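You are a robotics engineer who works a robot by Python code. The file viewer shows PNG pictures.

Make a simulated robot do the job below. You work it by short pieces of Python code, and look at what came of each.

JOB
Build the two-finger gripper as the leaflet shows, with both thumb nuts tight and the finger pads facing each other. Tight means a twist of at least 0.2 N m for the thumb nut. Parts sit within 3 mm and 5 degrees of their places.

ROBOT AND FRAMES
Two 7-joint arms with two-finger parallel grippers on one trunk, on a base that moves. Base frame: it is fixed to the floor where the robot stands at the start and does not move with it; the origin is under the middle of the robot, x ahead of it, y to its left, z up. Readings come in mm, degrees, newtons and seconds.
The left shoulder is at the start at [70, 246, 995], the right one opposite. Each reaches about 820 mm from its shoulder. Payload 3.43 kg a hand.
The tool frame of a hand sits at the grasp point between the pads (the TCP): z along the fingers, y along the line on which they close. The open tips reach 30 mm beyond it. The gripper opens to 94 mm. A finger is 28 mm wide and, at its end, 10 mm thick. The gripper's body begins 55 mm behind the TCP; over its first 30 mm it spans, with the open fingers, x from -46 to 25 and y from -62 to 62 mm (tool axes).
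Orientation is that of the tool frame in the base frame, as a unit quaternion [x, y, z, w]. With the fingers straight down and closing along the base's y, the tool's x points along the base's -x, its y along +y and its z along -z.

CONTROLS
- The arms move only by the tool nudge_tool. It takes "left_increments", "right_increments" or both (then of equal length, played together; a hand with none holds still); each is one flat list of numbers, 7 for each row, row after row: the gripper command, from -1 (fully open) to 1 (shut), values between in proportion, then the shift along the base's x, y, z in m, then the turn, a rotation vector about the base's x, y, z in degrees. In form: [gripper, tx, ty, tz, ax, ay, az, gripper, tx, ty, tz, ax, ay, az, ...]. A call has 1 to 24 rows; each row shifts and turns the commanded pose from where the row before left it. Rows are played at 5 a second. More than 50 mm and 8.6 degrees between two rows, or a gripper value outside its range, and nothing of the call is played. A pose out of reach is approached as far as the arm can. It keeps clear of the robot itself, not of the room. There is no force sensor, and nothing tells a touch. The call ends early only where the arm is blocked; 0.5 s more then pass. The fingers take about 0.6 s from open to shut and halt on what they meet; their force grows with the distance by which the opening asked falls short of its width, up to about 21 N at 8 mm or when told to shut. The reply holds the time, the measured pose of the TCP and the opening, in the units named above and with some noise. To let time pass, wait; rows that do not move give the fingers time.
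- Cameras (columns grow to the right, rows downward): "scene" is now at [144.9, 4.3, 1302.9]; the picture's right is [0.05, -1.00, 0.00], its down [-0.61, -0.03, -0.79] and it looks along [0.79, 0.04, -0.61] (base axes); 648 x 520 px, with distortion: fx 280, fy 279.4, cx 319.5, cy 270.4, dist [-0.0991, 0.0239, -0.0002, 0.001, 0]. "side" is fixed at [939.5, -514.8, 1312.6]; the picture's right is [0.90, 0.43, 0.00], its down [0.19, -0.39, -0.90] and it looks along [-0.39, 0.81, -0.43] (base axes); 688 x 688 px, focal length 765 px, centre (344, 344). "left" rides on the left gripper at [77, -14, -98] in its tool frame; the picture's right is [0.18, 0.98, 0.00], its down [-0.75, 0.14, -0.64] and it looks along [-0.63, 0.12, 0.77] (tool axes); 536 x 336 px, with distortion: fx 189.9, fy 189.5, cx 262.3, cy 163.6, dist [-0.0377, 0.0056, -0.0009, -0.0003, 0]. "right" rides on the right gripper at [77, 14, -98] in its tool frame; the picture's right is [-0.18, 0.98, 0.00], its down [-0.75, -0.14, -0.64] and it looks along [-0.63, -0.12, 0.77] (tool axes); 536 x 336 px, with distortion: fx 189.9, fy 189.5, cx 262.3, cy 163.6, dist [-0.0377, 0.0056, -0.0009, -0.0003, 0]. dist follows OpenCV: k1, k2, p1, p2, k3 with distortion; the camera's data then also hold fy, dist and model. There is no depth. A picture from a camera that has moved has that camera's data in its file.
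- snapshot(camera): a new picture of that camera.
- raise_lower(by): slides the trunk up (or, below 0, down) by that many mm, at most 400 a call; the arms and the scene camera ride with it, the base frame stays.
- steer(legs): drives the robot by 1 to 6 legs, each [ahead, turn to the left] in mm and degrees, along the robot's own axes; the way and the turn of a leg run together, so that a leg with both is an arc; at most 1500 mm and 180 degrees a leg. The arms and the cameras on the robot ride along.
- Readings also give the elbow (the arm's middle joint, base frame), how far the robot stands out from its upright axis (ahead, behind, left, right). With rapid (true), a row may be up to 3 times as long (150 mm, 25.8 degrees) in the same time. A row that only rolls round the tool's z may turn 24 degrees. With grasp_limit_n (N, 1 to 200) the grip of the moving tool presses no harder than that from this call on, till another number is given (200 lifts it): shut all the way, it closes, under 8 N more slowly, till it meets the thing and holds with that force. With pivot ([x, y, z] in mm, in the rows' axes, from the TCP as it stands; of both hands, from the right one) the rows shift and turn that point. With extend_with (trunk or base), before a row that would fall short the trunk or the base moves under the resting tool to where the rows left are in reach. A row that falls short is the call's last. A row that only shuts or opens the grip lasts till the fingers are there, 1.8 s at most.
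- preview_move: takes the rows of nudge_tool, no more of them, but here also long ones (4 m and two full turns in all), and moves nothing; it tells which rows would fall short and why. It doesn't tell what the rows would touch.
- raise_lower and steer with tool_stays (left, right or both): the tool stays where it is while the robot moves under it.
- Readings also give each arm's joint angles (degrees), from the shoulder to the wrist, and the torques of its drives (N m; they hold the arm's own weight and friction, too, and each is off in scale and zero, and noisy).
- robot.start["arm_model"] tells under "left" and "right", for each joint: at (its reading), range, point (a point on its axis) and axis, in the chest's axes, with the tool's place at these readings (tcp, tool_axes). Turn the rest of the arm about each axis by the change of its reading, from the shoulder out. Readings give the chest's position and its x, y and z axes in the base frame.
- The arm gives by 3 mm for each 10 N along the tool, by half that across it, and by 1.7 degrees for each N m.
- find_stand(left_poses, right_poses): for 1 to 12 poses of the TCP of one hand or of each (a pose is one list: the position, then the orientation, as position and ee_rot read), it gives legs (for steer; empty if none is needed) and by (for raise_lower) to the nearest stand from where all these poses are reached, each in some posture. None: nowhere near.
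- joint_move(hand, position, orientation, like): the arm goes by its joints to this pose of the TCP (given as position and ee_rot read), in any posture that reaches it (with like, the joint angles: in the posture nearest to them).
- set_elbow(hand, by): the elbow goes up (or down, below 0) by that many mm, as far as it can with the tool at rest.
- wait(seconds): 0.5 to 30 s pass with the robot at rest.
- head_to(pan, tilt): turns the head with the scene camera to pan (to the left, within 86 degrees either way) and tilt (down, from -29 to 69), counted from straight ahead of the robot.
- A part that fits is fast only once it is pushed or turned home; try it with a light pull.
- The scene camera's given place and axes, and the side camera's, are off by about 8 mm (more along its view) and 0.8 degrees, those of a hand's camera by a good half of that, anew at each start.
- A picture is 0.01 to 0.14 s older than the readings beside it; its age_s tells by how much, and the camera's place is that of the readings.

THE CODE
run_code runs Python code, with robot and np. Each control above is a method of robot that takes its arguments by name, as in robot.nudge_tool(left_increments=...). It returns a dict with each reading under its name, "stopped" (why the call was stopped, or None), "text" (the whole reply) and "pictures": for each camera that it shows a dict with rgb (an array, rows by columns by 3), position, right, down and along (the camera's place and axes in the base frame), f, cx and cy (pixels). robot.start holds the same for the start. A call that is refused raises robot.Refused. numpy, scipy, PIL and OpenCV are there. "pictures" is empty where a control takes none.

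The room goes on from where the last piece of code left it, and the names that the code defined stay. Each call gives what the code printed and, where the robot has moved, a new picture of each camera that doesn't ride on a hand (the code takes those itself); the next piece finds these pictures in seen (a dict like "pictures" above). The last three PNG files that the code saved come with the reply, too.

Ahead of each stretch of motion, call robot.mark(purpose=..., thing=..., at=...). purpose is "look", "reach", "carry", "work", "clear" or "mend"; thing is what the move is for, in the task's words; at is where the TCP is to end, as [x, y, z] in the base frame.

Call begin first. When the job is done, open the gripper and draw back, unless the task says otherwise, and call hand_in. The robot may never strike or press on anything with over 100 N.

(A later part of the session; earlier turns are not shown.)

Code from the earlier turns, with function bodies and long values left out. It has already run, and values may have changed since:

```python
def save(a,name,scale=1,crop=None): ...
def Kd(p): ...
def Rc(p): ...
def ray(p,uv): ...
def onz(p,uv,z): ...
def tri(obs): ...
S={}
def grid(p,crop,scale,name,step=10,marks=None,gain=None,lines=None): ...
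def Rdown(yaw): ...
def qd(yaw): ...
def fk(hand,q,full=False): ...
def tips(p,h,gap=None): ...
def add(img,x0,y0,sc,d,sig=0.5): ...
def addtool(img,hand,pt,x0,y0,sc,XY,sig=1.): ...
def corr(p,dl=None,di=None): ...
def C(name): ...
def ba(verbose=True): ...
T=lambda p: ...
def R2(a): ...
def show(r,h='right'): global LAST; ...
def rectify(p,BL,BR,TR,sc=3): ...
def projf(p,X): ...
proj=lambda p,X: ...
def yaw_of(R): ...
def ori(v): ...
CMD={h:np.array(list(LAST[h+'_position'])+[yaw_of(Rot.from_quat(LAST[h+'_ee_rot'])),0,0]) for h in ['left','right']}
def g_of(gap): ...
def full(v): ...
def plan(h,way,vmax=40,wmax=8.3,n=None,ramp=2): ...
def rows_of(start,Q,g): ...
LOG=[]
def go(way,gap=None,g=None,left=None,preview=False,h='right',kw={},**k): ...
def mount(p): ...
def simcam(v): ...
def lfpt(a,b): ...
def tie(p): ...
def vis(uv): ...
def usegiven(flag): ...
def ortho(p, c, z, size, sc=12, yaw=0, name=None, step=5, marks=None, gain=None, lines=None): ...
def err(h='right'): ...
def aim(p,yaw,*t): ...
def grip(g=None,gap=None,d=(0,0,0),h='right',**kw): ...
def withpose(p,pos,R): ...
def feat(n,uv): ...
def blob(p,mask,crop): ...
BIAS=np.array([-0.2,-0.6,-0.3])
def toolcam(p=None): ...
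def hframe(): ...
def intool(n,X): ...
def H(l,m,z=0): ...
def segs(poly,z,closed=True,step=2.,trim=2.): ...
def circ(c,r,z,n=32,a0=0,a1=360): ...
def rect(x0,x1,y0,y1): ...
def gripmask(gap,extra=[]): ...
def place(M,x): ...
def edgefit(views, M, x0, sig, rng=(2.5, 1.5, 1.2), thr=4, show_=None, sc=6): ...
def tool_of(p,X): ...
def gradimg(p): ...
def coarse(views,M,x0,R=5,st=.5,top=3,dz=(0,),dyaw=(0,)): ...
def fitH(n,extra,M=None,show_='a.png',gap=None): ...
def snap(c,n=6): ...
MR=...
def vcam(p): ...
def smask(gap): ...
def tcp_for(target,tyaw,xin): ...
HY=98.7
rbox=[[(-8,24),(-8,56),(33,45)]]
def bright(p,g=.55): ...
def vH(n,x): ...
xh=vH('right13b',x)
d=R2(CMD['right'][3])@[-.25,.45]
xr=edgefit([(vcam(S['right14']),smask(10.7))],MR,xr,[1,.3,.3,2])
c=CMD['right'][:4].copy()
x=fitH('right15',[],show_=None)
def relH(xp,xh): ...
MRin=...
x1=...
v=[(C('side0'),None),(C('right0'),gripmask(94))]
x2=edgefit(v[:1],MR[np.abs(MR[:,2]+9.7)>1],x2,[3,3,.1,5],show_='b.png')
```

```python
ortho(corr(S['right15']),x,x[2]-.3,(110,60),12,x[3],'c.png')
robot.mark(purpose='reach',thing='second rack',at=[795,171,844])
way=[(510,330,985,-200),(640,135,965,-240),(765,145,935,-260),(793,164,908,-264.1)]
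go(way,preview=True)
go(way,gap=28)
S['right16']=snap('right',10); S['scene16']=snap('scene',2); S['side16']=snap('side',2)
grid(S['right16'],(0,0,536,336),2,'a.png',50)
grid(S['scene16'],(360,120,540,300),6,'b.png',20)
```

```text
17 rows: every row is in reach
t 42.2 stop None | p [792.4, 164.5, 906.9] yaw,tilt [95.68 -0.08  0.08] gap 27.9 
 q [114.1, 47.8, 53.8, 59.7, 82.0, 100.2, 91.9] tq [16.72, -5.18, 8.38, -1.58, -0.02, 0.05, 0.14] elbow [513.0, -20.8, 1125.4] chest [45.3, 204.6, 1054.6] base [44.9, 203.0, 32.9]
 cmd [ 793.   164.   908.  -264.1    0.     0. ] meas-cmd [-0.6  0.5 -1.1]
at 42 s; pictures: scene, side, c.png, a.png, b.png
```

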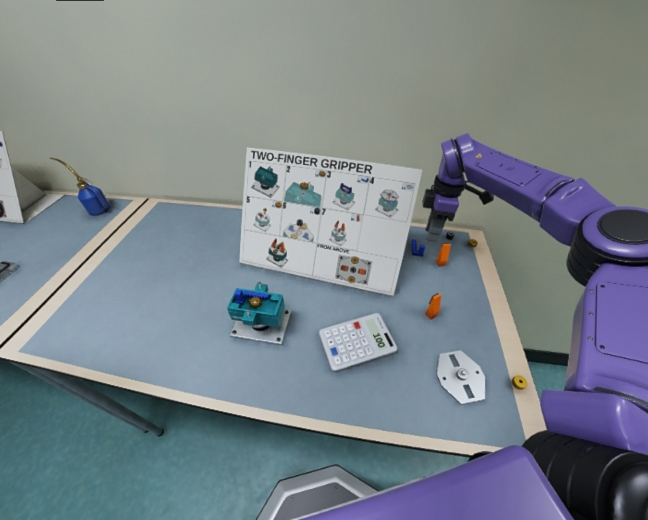

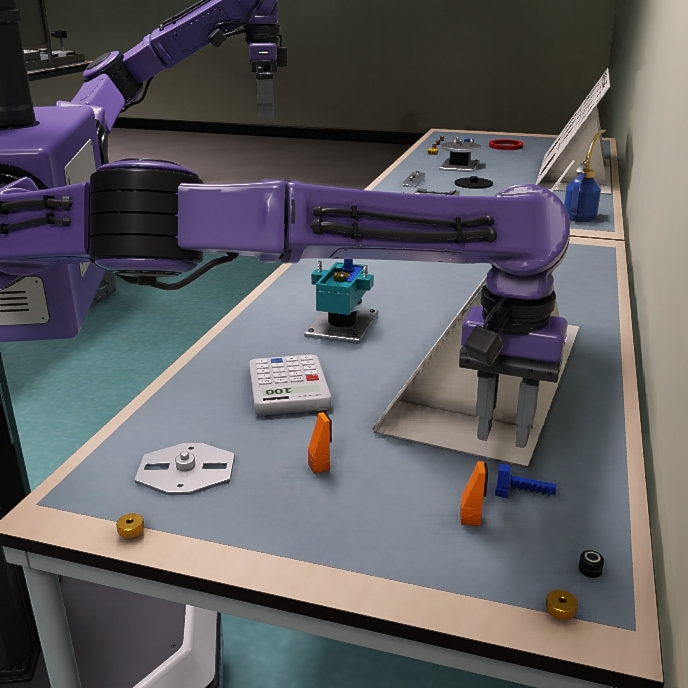

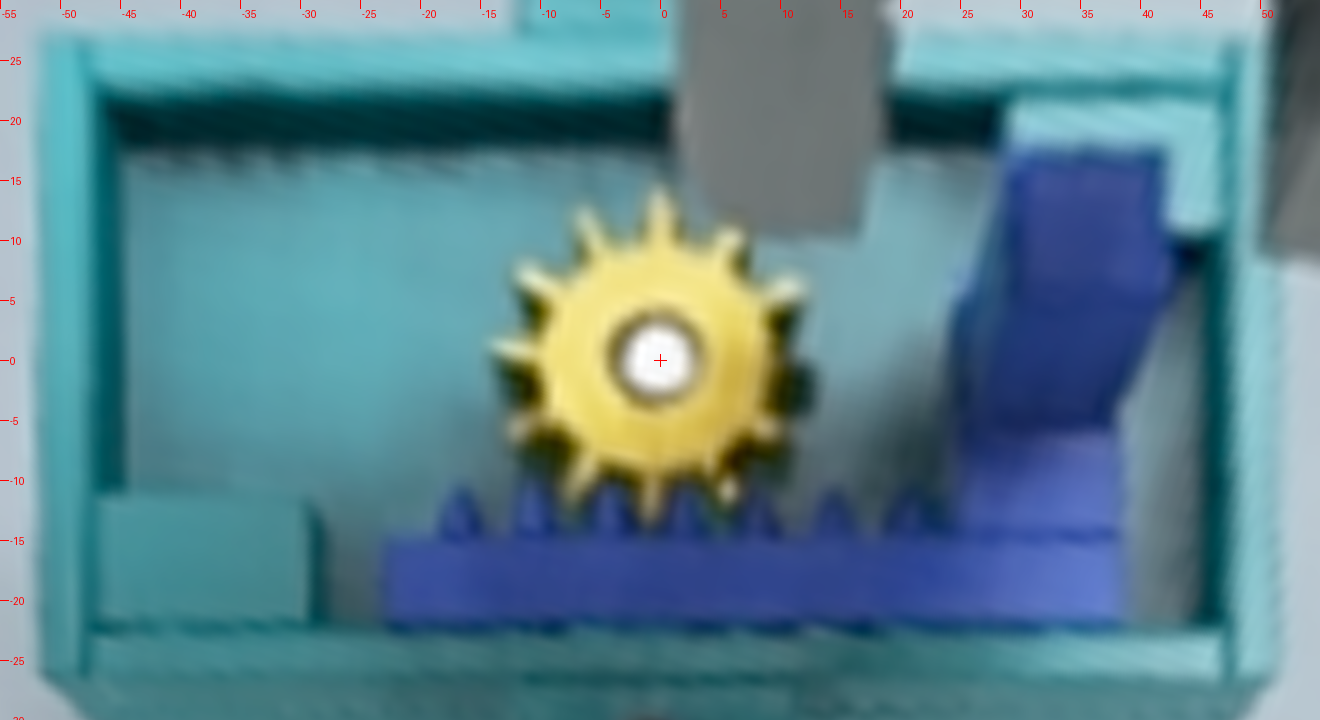

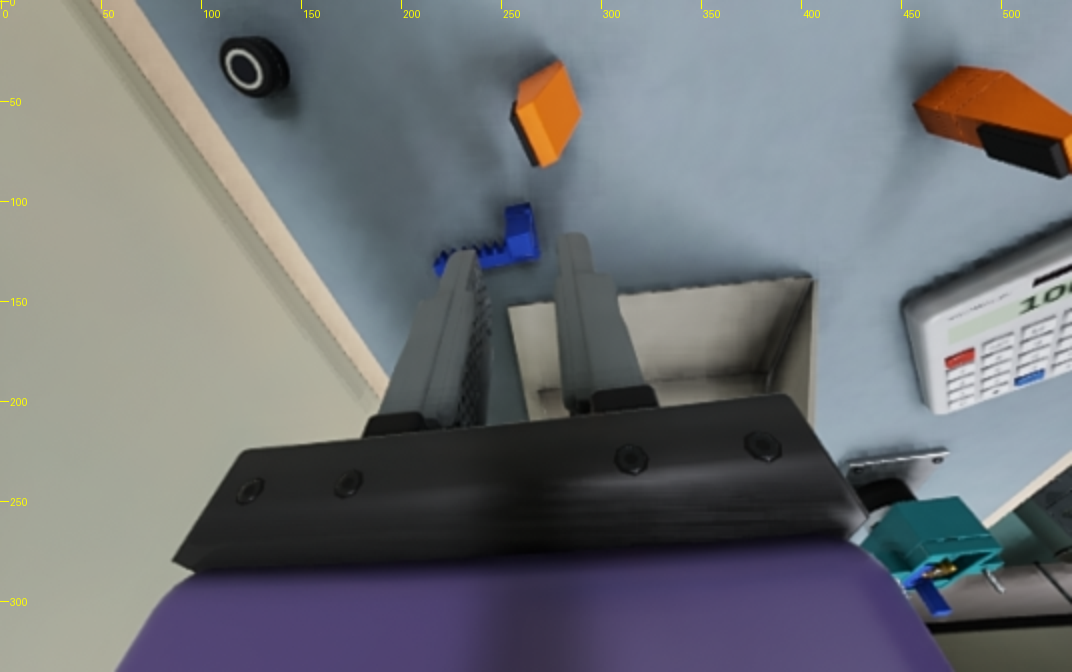

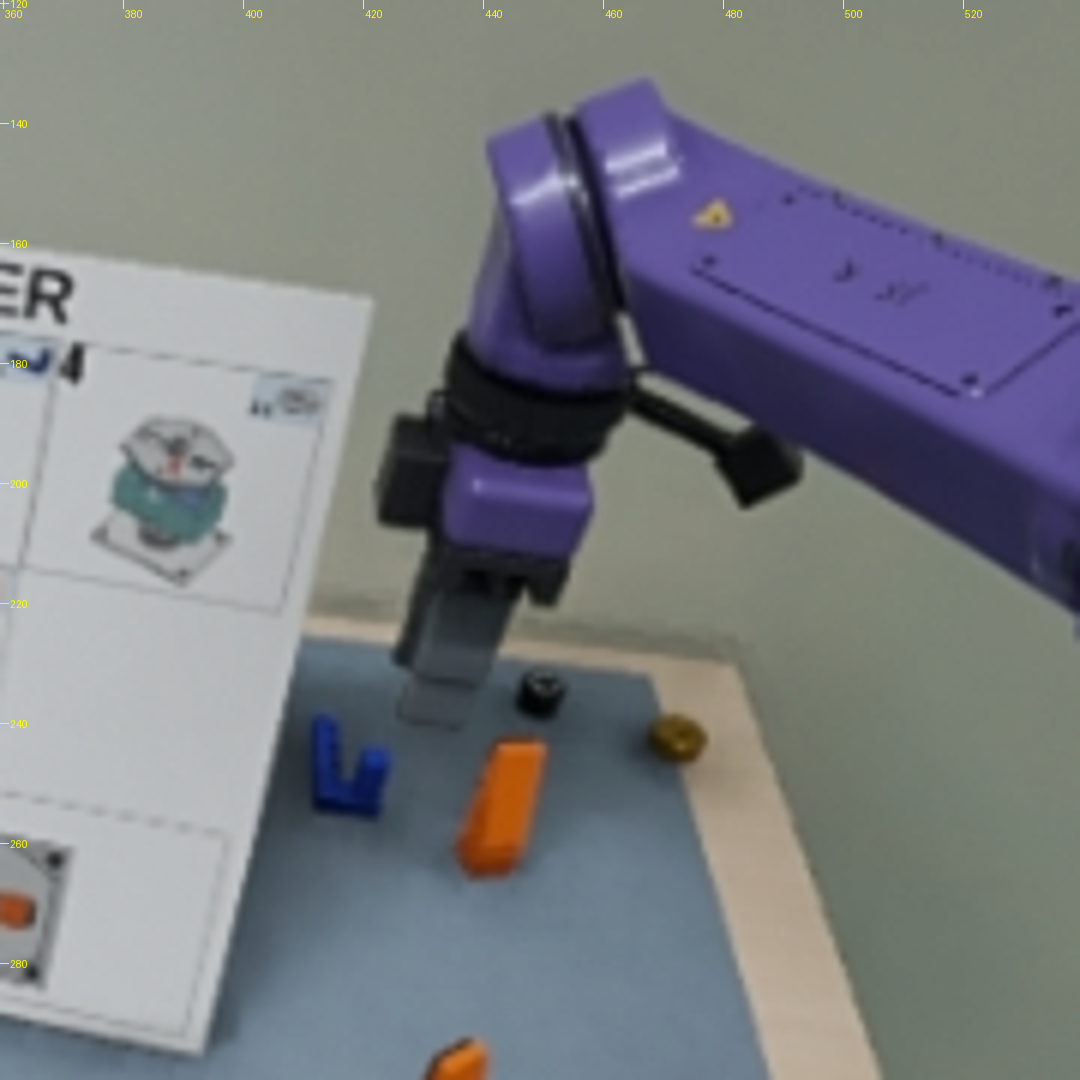

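```python
# edges seen from the teeth side
MR2=np.vstack([segs([(-6.7,-6.9),(-6.7,22.1),(54.3,22.1),(54.3,14.7)],0,False,1.5,1.5),segs([(-6.7,-6.9),(6.7,-6.9)],-9.7,False,1.5,1.5),segs(rect(-5.7,5.7,-5.7,5.7),23.2,True,1.5,1.5)])
x2=edgefit([(corr(S['right16']),smask(27.9)),(C('side0'),None,MR[np.abs(MR[:,2]+9.7)>1])],MR2,x2,[3,3,.3,5],show_='a.png')
t=np.r_[x2[:2]+R2(x2[3])@[0,-2]-BIAS[:2],844,x2[3]-270]; print(t)
go([t+[0,-1,30,0],t],vmax=22)
S['right17']=bright(snap('right',12),.7)
xr=edgefit([(vcam(S['right17']),smask(27.9))],MR2,[2,0,-34.5,-90],[2,2,.4,2],show_='b.png')
```

```text
fit [795.32 173.94 809.02   5.88] +- [0.12 0.18 0.19 0.36] n 137 med res 0.21
[ 795.72  172.55  844.   -264.12]
t 43.4 stop None | p [796.6, 172.6, 841.0] yaw,tilt [95.68 -0.16  0.01] gap 27.9 
 q [105.5, 46.4, 55.8, 57.6, 84.4, 91.9, 95.3] tq [16.72, -2.93, 8.03, -1.62, 0.09, 0.08, 0.04] elbow [524.2, -7.1, 1096.1] chest [45.6, 204.8, 1054.6] base [44.9, 203.0, 33.0]
 cmd [ 795.72  172.55  844.   -264.12    0.      0.  ] meas-cmd [ 0.88  0.05 -3.  ]
  fit [  1.28   1.63 -31.91 -98.49] +- [0.98 0.22 1.29 0.74] n 43 med res 0.43
at 43 s; pictures: scene, side, a.png, b.png
```

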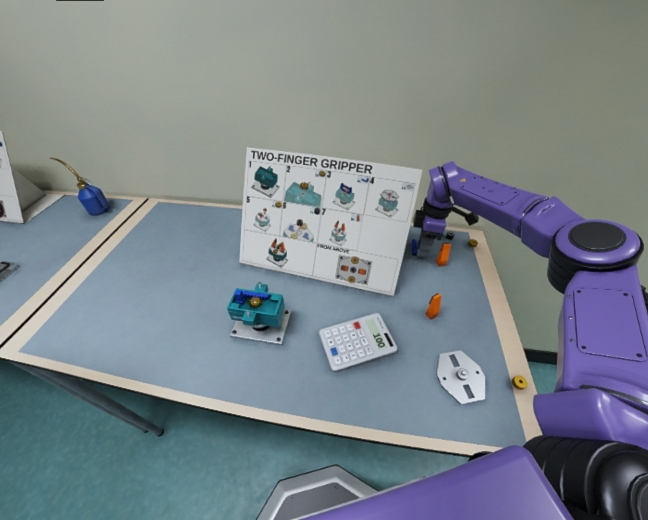

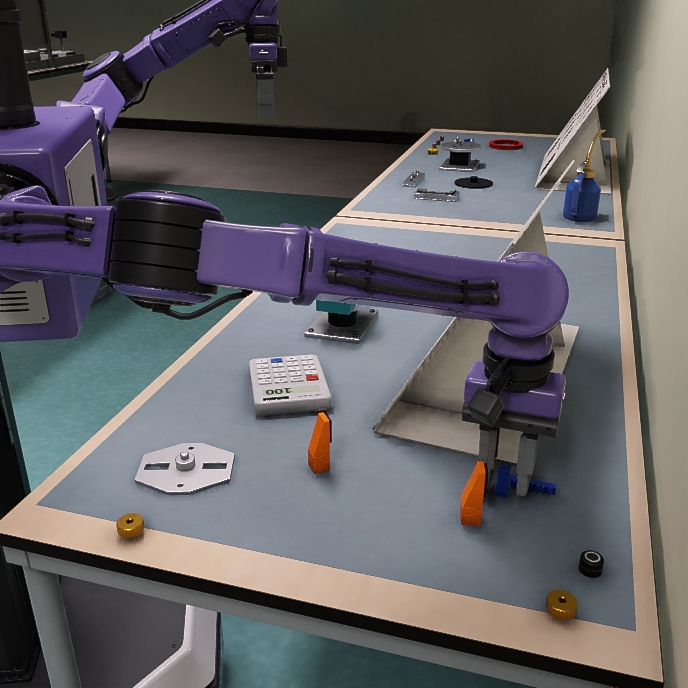

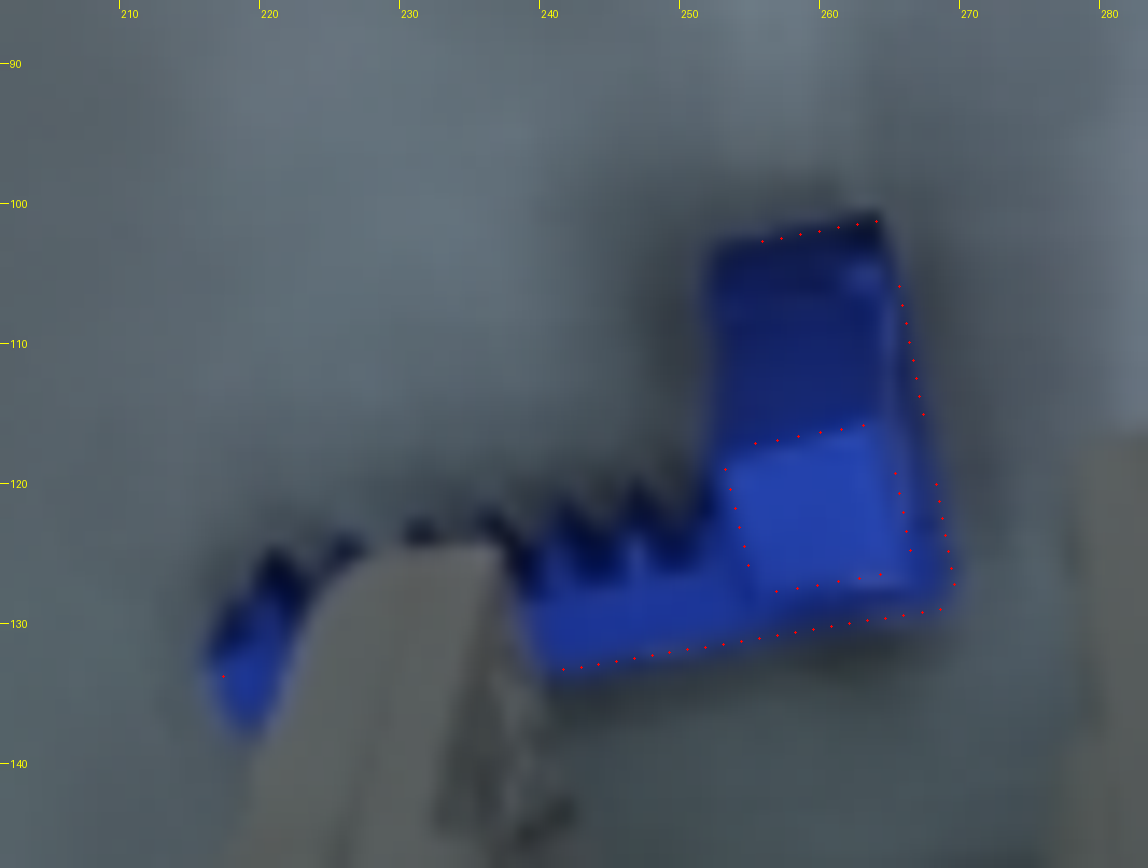

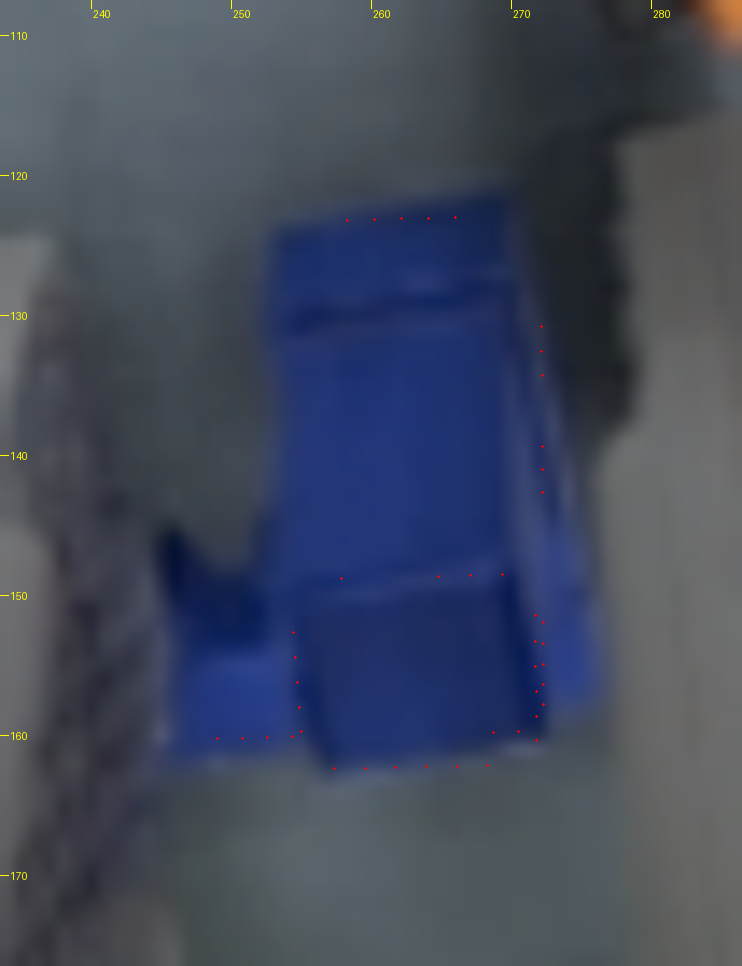

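```python
v=[(vcam(S['right17']),smask(27.9))]
xr=coarse(v,MR2,[2,0,-34,-90],R=3,st=.5,dz=(-.5,.5,1.5))
xr=edgefit(v,MR2,xr,[2,2,.7,1],rng=(1.2,1.),thr=2,show_='b.png')
grid(S['right17'],(150,60,330,200),6,'a.png')
```

```text
coarse [(3.43, [2.5, 2.0, -32.5, -90.0]), (3.3, [4.5, 2.0, -34.5, -90.0]), (3.25, [0.5, 2.0, -32.5, -90.0])]
  fit [  1.6    1.92 -30.6  -88.59] +- [1.06 0.19 1.4  0.79] n 44 med res 0.18
at 43 s; pictures: b.png, a.png
```

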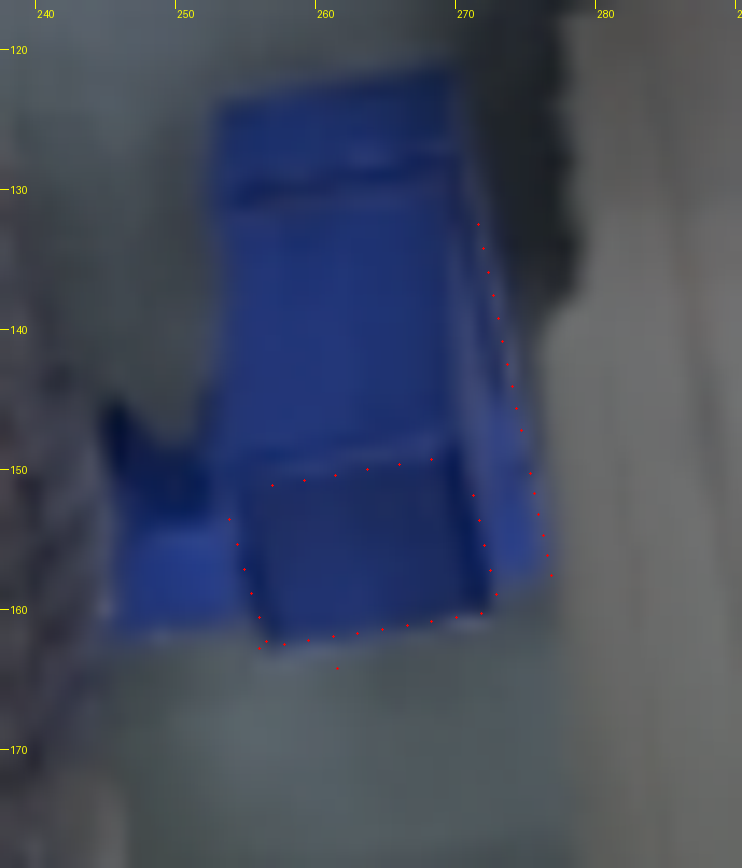

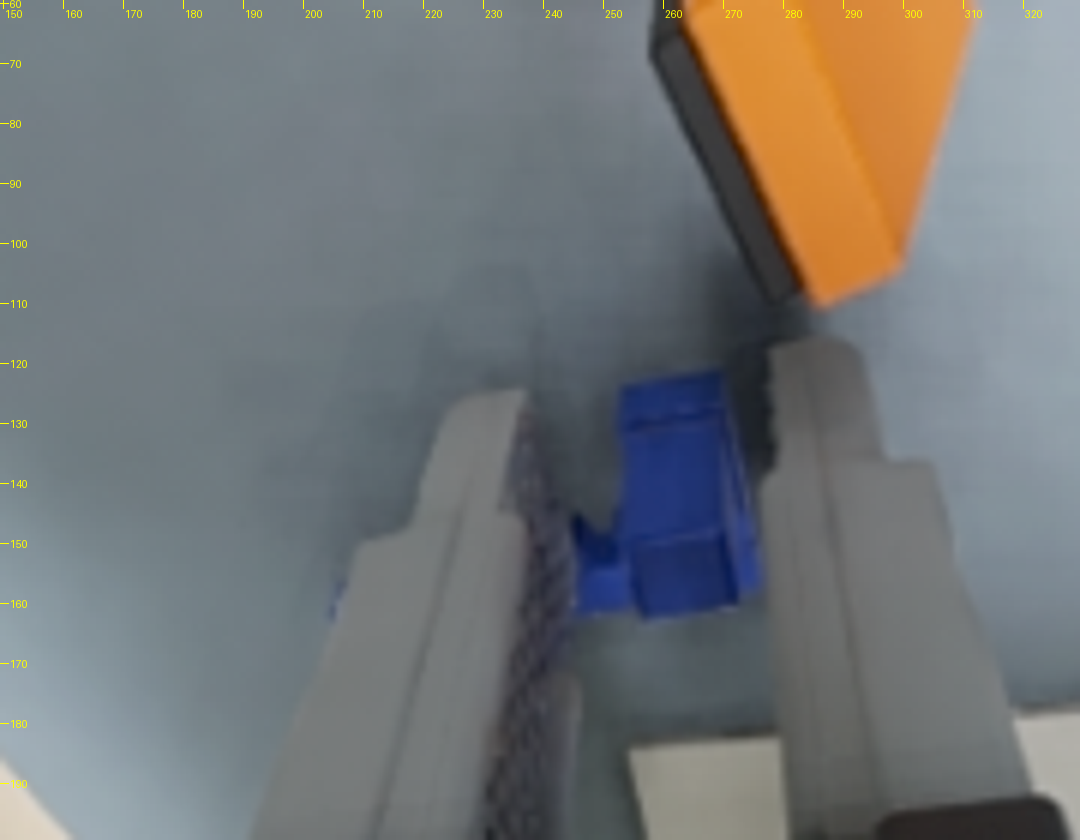

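```python
S['side17']=snap('side',2)
def tipsat(pos,R,gap):
    L=np.array([[sx*14,sy*(gap/2+.7+t),30] for sy in(-1,1) for t in (0,10) for sx in(-1,1)]); return pos+L@R.T
c=CMD['right']
grid(S['side17'],(460,440,570,520),11,'a.png',10,marks=proj(corr(S['side17']),tipsat(c[:3]+BIAS,ori(c).as_matrix(),27.9)))
c=LOG[8][0]; print(c)
grid(S['side11'],(200,490,310,570),11,'b.png',10,marks=proj(corr(S['side11']),tipsat(S['side11']['cmd'][:3]+BIAS,ori(S['side11']['cmd']).as_matrix(),29.5)))
```

```text
[446. 494. 958. -10.   0.   0.]
at 43 s; pictures: a.png, b.png
```

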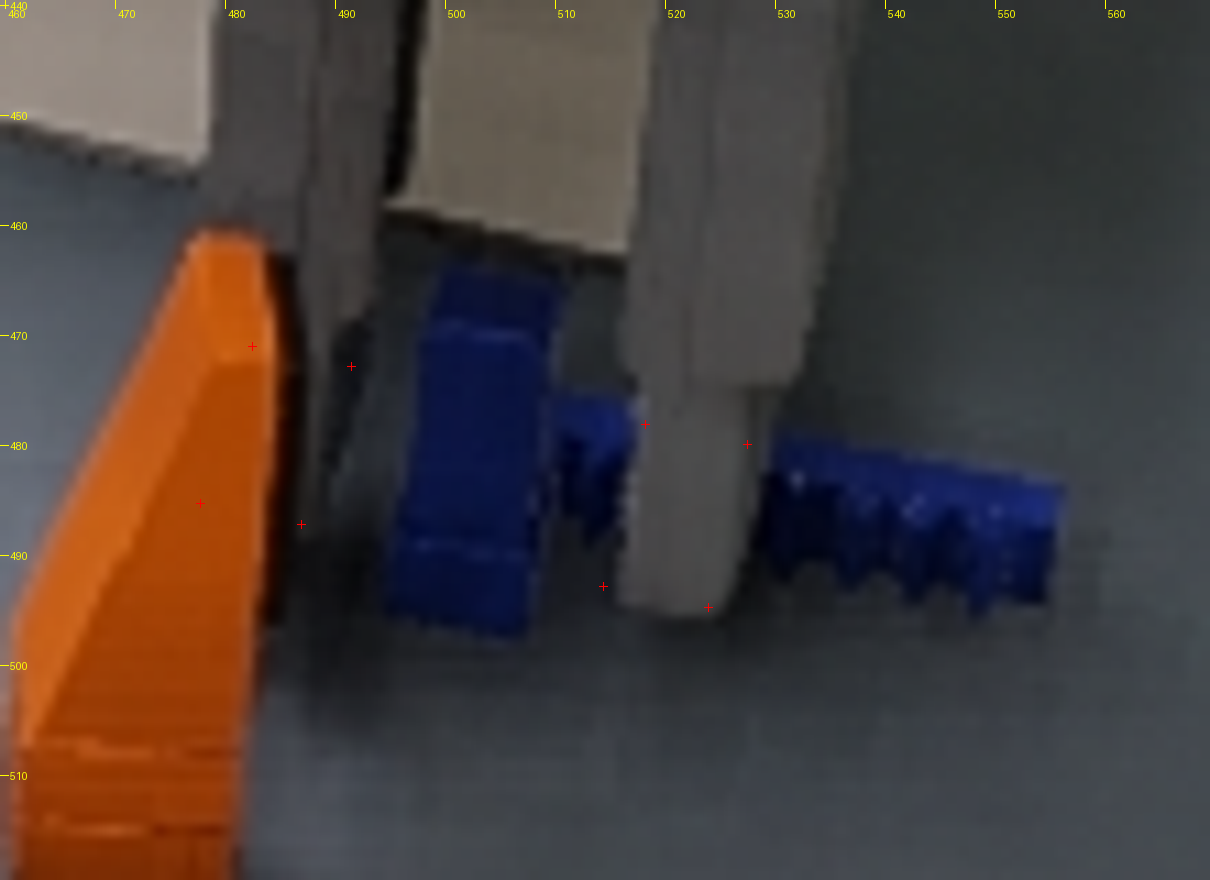

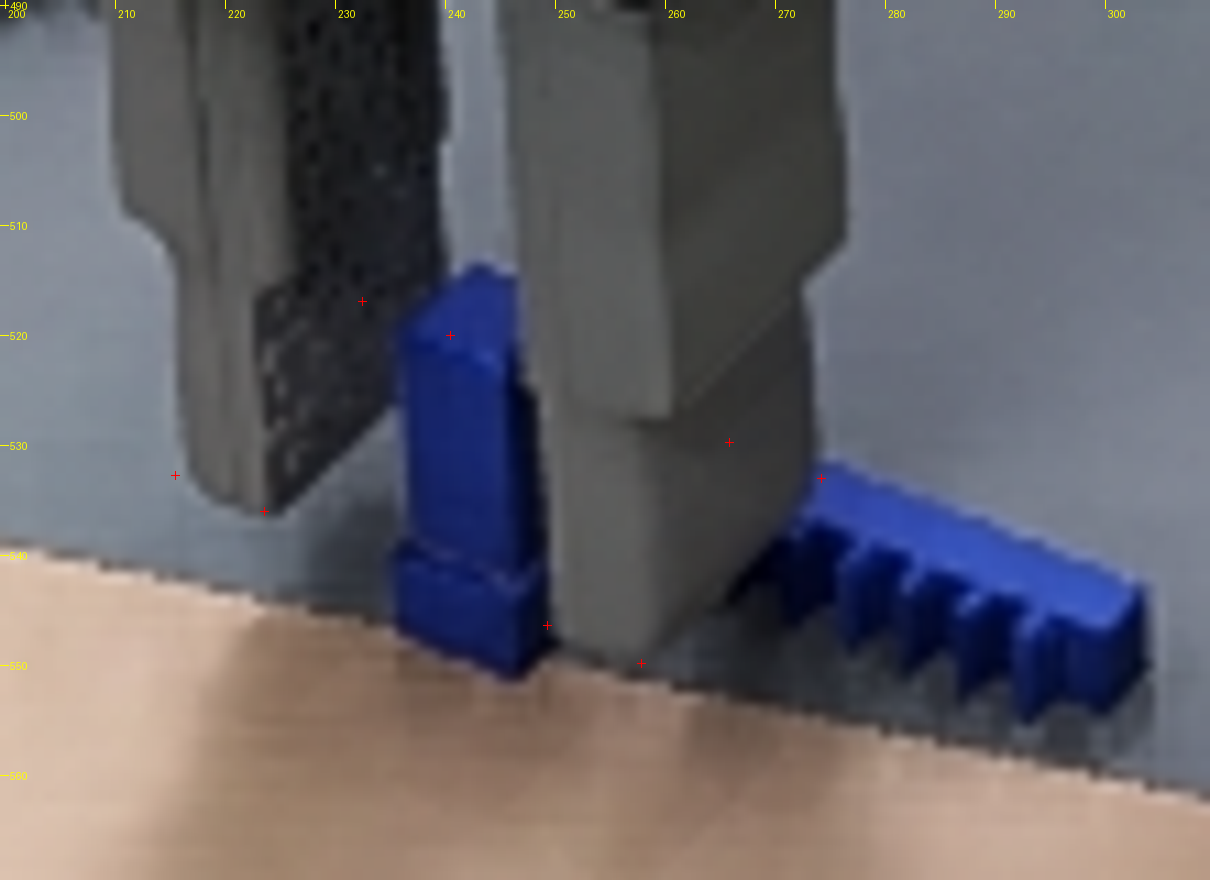

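```python
d=R2(CMD['right'][3])@[0,1.8]
grip(1,d=(d[0],d[1],.7))
S['right18']=bright(snap('right',16),.6)
grid(S['right18'],(190,105,300,180),11,'a.png')
q=vcam(S['right18'])
def rackpts(x):
    L=np.array([[-6.7,-6.9,-9.7],[6.7,-6.9,-9.7],[-5.7,-5.7,23.2],[5.7,-5.7,23.2],[5.7,5.7,23.2],[-5.7,5.7,23.2],[54.3,22.1,0],[54.3,14.7,0],[-6.7,22.1,0]])
    return place(np.c_[L,L*0],np.array(x))[0]
grid(S['right18'],(190,105,300,180),11,'a.png',marks=proj(q,rackpts([2.7,0,-34,-89.8])))
```

```text
t 44.1 stop None | p [795.0, 171.4, 843.9] yaw,tilt [95.68 -0.16  0.01] gap 11.0 
 q [105.9, 46.8, 55.7, 58.5, 84.1, 91.9, 95.7] tq [16.89, -3.58, 7.64, -1.65, 0.05, 0.24, 0.0] elbow [522.0, -11.8, 1095.5] chest [45.5, 204.9, 1054.6] base [44.9, 203.0, 33.0]
 cmd [ 793.93  172.36  844.7  -264.12    0.      0.  ] meas-cmd [ 1.07 -0.96 -0.8 ]
at 44 s; pictures: scene, side, a.png
```

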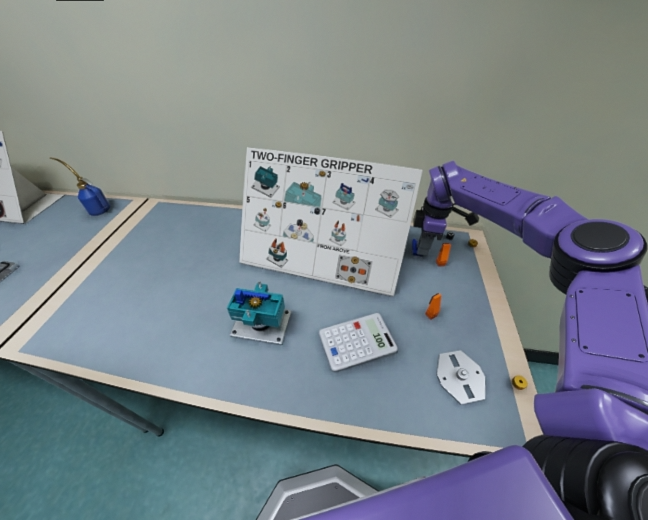

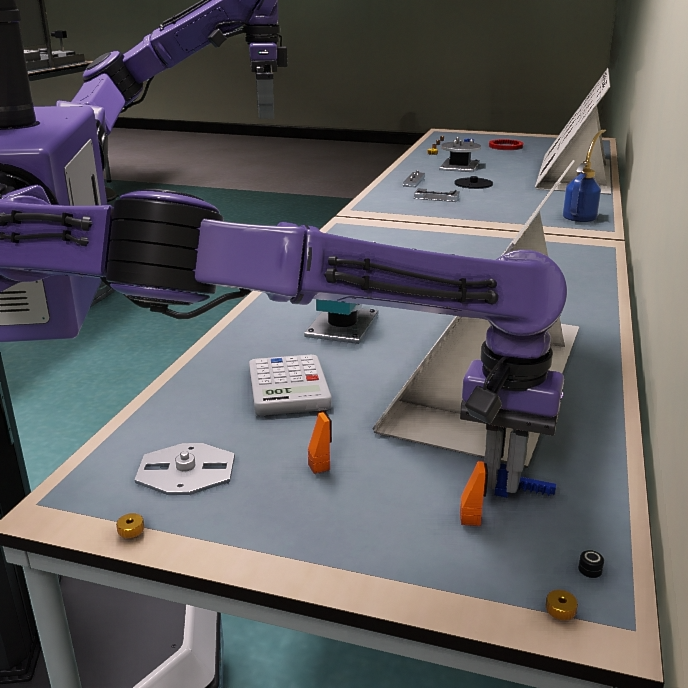

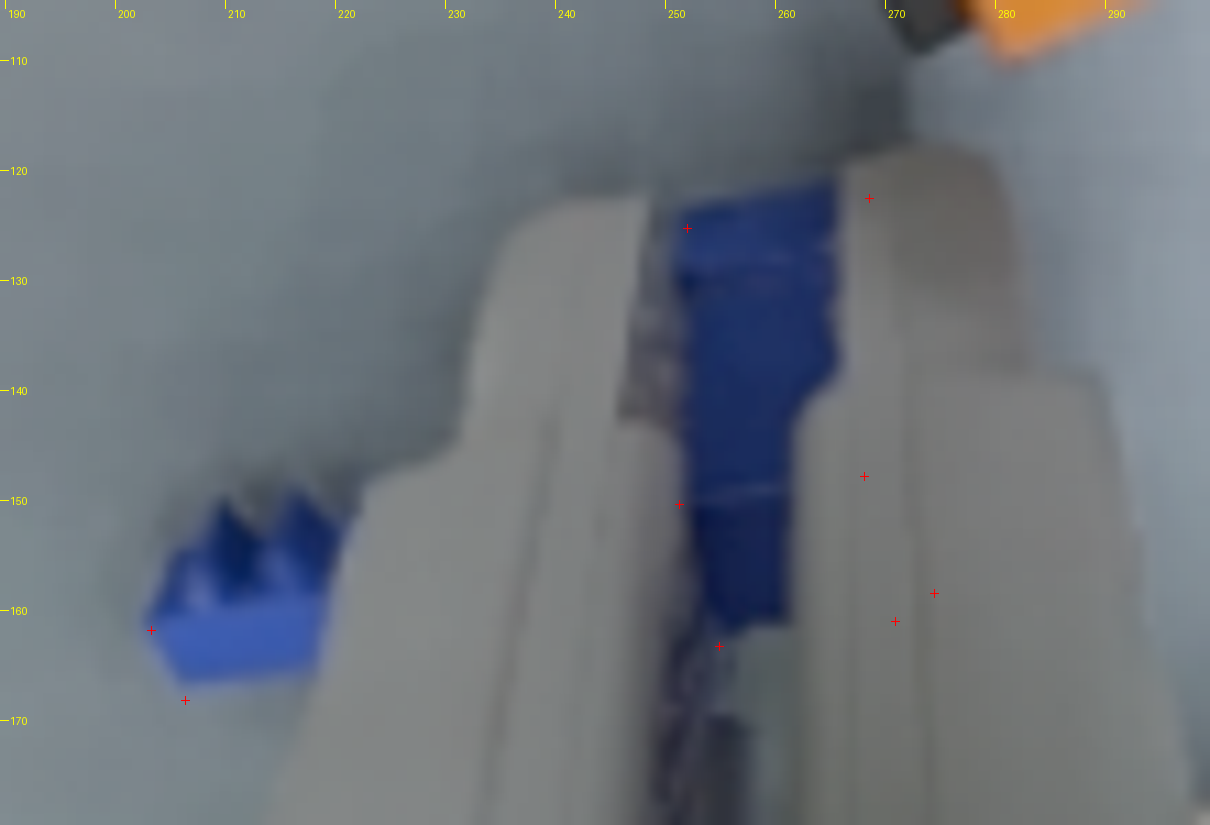

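```python
MR3=np.vstack([segs([(38,22.1),(54.3,22.1),(54.3,14.7)],0,False,1,1),segs([(-5,-6.9),(6.7,-6.9)],-9.7,False,1,1),segs([(-3,5.7),(4,5.7)],23.2,False,1,0),segs([(-3,-5.7),(4,-5.7)],23.2,False,1,0)])
xr=edgefit([(vcam(S['right18']),None)],MR3,[1.5,-.1,-34,-89.8],[2,.3,.2,1],rng=(1.2,1.),thr=2,show_='c.png')
t2=tcp_for(H(-32.4,0,-.3),HY-360,xr); t2[:3]-=BIAS; t2[:2]+=[.5,-.2]; print(t2)
c=CMD['right'][:4].copy()
robot.mark(purpose='carry',thing='second rack',at=[float(v) for v in t2[:3]])
way=[c+[0,-3,35,0],(785,158,930,-263),(720,130,950,-253),(600,165,968,-228),(475,400,980,-184),t2+[0,0,42,0],t2+[0,0,13.5,0]]
go(way,preview=True)
go(way)
S['right19']=bright(snap('right',16),.7)
rbox2=[[(-24,8),(-56,8),(33,45)],[(-8,8),(-72,-55),(20,50)]]
xr=edgefit([(vcam(S['right19']),None)],MR3,xr,[2,.3,.2,1],rng=(1.2,1.),thr=2,show_='b.png')
x=fitH('right19',rbox2); xh=vH('right19',x); print(xh,'rack in housing',relH(xr,xh))
```

```text
fit [  1.25   0.08 -33.87 -89.9 ] +- [0.26 0.23 0.28 0.26] n 40 med res 0.18
[ 450.52  468.24  921.07 -171.4 ]
18 rows: every row is in reach
t 48.1 stop None | p [449.0, 468.1, 934.2] yaw,tilt [-171.4    -0.01   -0.11] gap 11.0 
 q [117.5, 14.4, 69.1, 89.2, 89.2, 93.8, 63.2] tq [14.29, 2.41, 9.39, -2.06, -0.07, 0.02, 0.09] elbow [481.6, 138.8, 1181.9] chest [45.8, 204.4, 1054.7] base [44.9, 203.0, 32.9]
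 cmd [ 450.52  468.24  934.57 -171.4     0.      0.  ] meas-cmd [-1.52 -0.14 -0.37]
  fit [  0.95   0.05 -33.53 -90.15] +- [0.34 0.25 0.44 0.2 ] n 39 med res 0.11
  coarse [(5.68, [443.7, 499.6, 887.2, 98.7]), (5.43, [444.2, 496.6, 887.2, 98.7]), (5.2, [442.7, 498.1, 887.2, 98.7])]
  fit [443.8  499.17 888.57  98.94] +- [0.12 0.1  0.25 0.11] n 112 med res 0.36
right19 housing centre in tool [[ -1.48 -32.04  45.67]] yaw rel 270.33289689391347
[  1.48 -32.04 -45.67 270.33] rack in housing [-32.1   -0.34  12.15  -0.48]
at 48 s; pictures: scene, side, c.png, b.png, a.png
```

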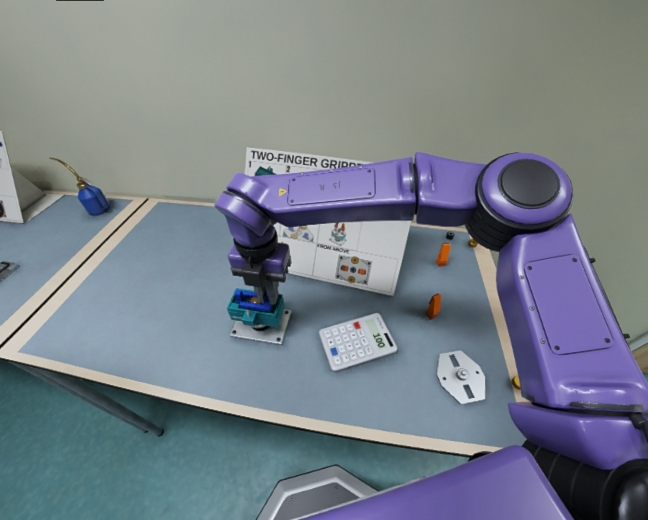

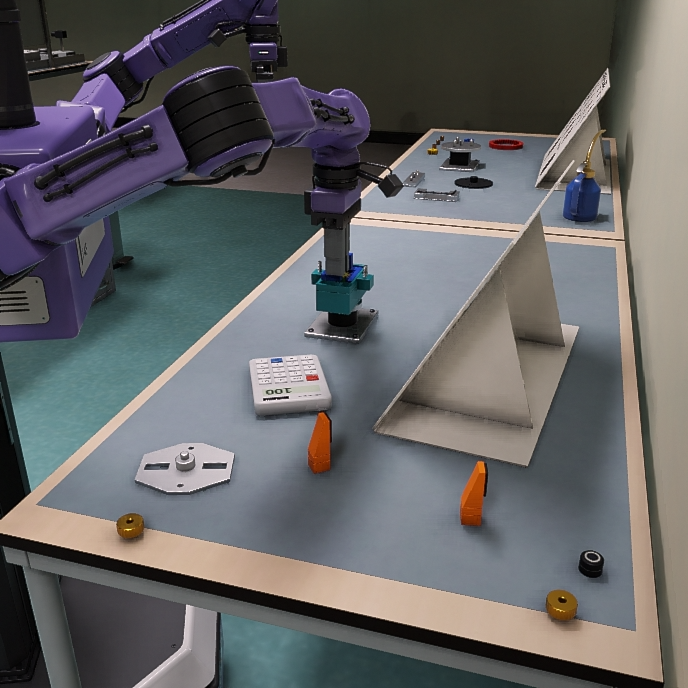

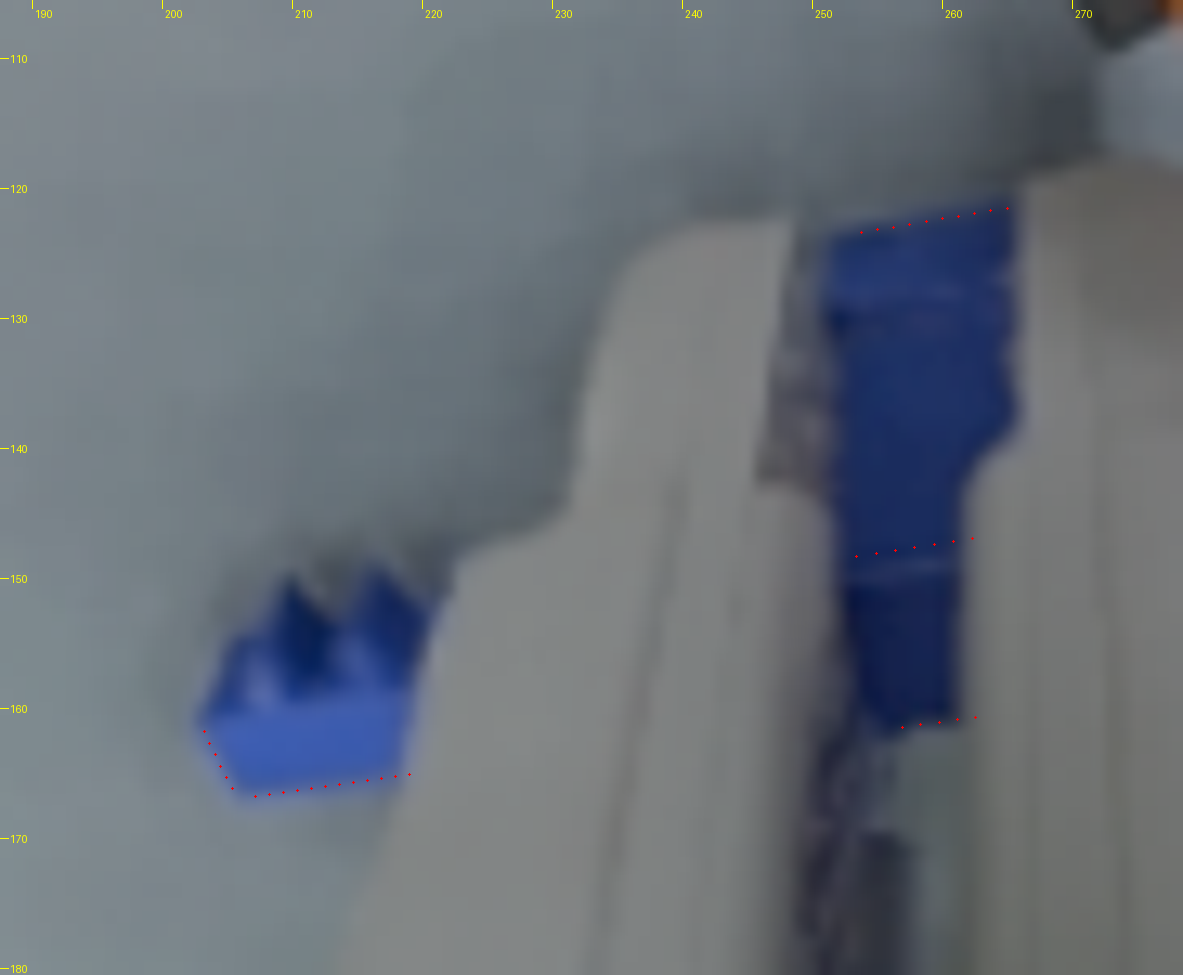

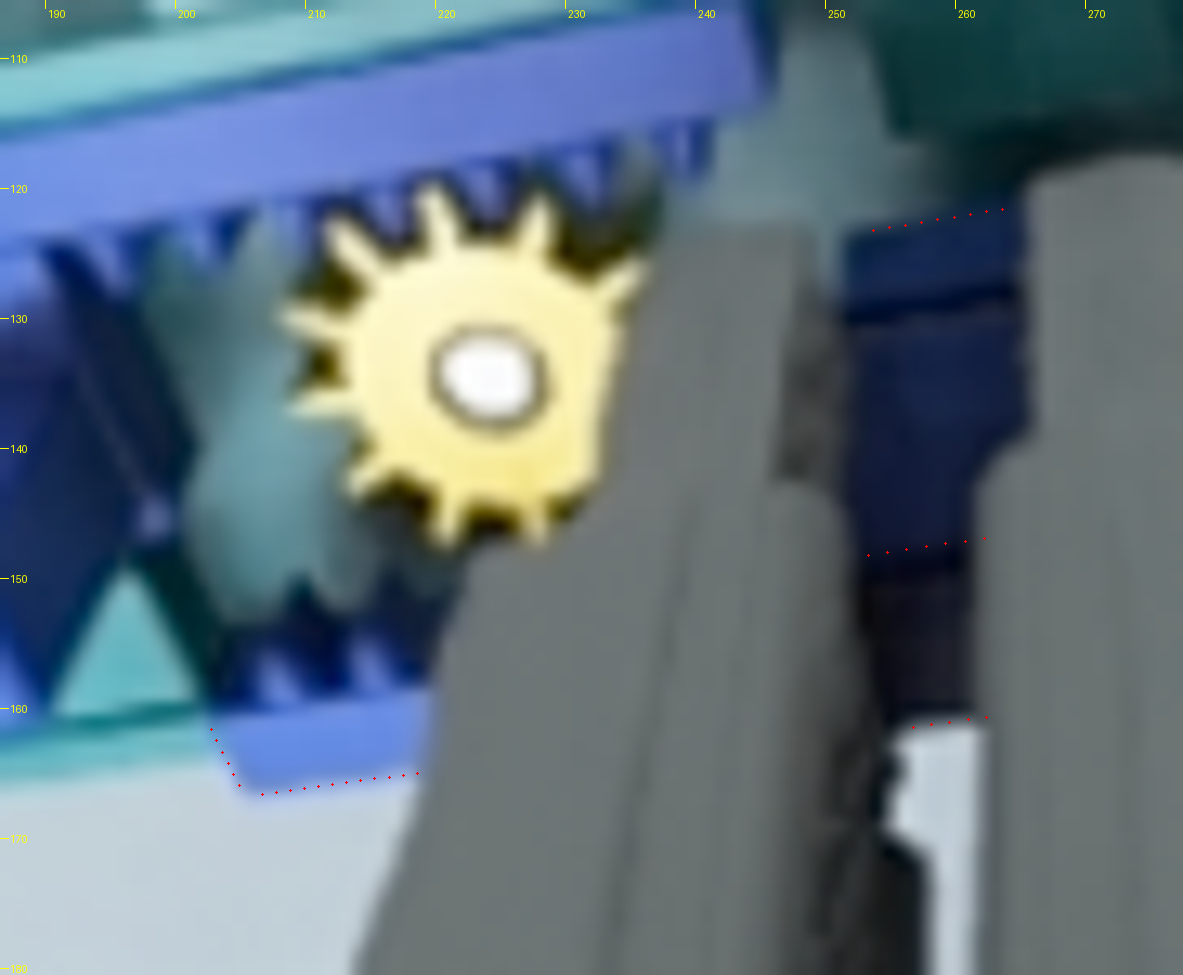

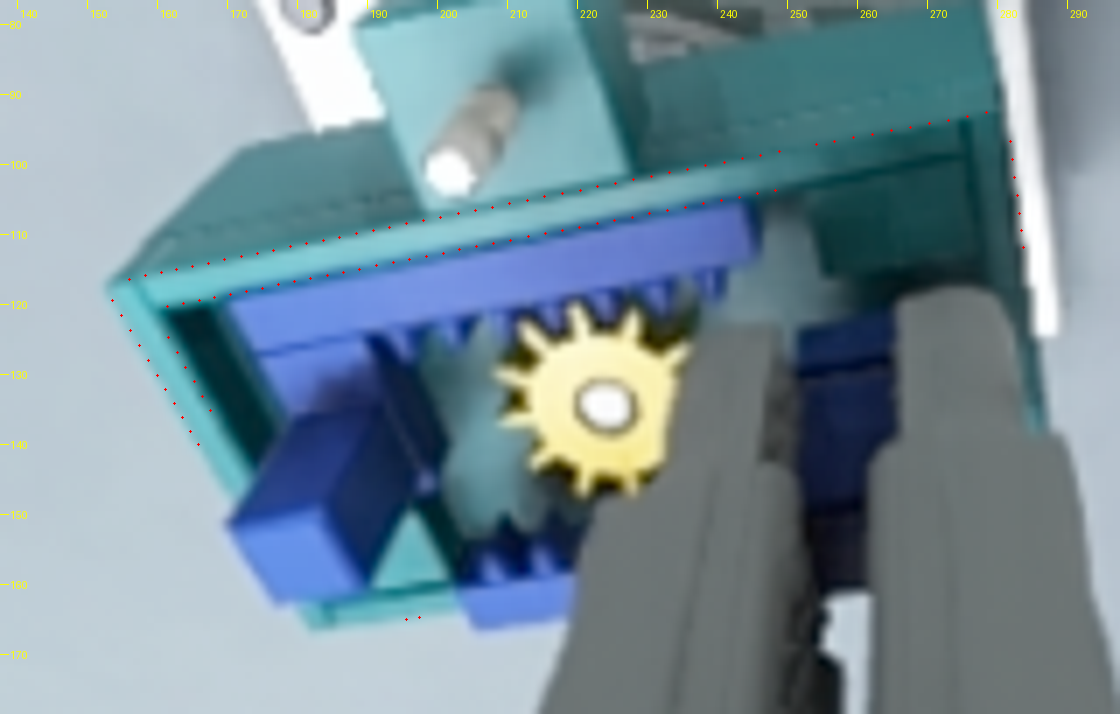

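```python
d=R2(CMD['right'][3])@[.35,0.1]
c=CMD['right'][:4].copy()
go([c+[d[0],d[1],-2.5,.35],c+[d[0],d[1],-14.2,.35]],vmax=4.5)
S['right20']=bright(snap('right',16),.7)
xr=edgefit([(vcam(S['right20']),None)],MR3,xr,[2,.3,.2,1],rng=(1.2,1.),thr=2)
x=fitH('right20',rbox2); xh=vH('right20',x); print(xh,'rack in housing',relH(xr,xh))
```

```text
t 49.3 stop None | p [450.3, 469.0, 920.7] yaw,tilt [-170.94    0.     -0.  ] gap 11.0 
 q [116.2, 14.6, 68.6, 89.6, 88.6, 92.3, 63.6] tq [13.43, 0.28, 7.95, -1.65, 0.04, 0.16, 0.05] elbow [481.1, 139.6, 1173.2] chest [45.3, 204.5, 1054.8] base [44.9, 203.0, 32.9]
 cmd [ 450.19  468.09  920.37 -171.05    0.      0.  ] meas-cmd [0.11 0.91 0.33]
  fit [  1.17  -0.21 -33.48 -90.61] +- [0.2  0.19 0.21 0.2 ] n 36 med res 0.11
  coarse [(5.63, [444.2, 499.1, 887.2, 98.7]), (5.3, [444.2, 497.1, 887.2, 98.7]), (5.04, [442.7, 498.1, 887.2, 98.7])]
  fit [443.44 499.19 886.82  98.65] +- [0.11 0.1  0.18 0.1 ] n 122 med res 0.35
right20 housing centre in tool [[ -1.63 -32.04  33.38]] yaw rel 269.6700515531437
[  1.63 -32.04 -33.38 269.67] rack in housing [-31.83  -0.64  -0.1   -0.28]
at 49 s; pictures: scene, side, a.png
```

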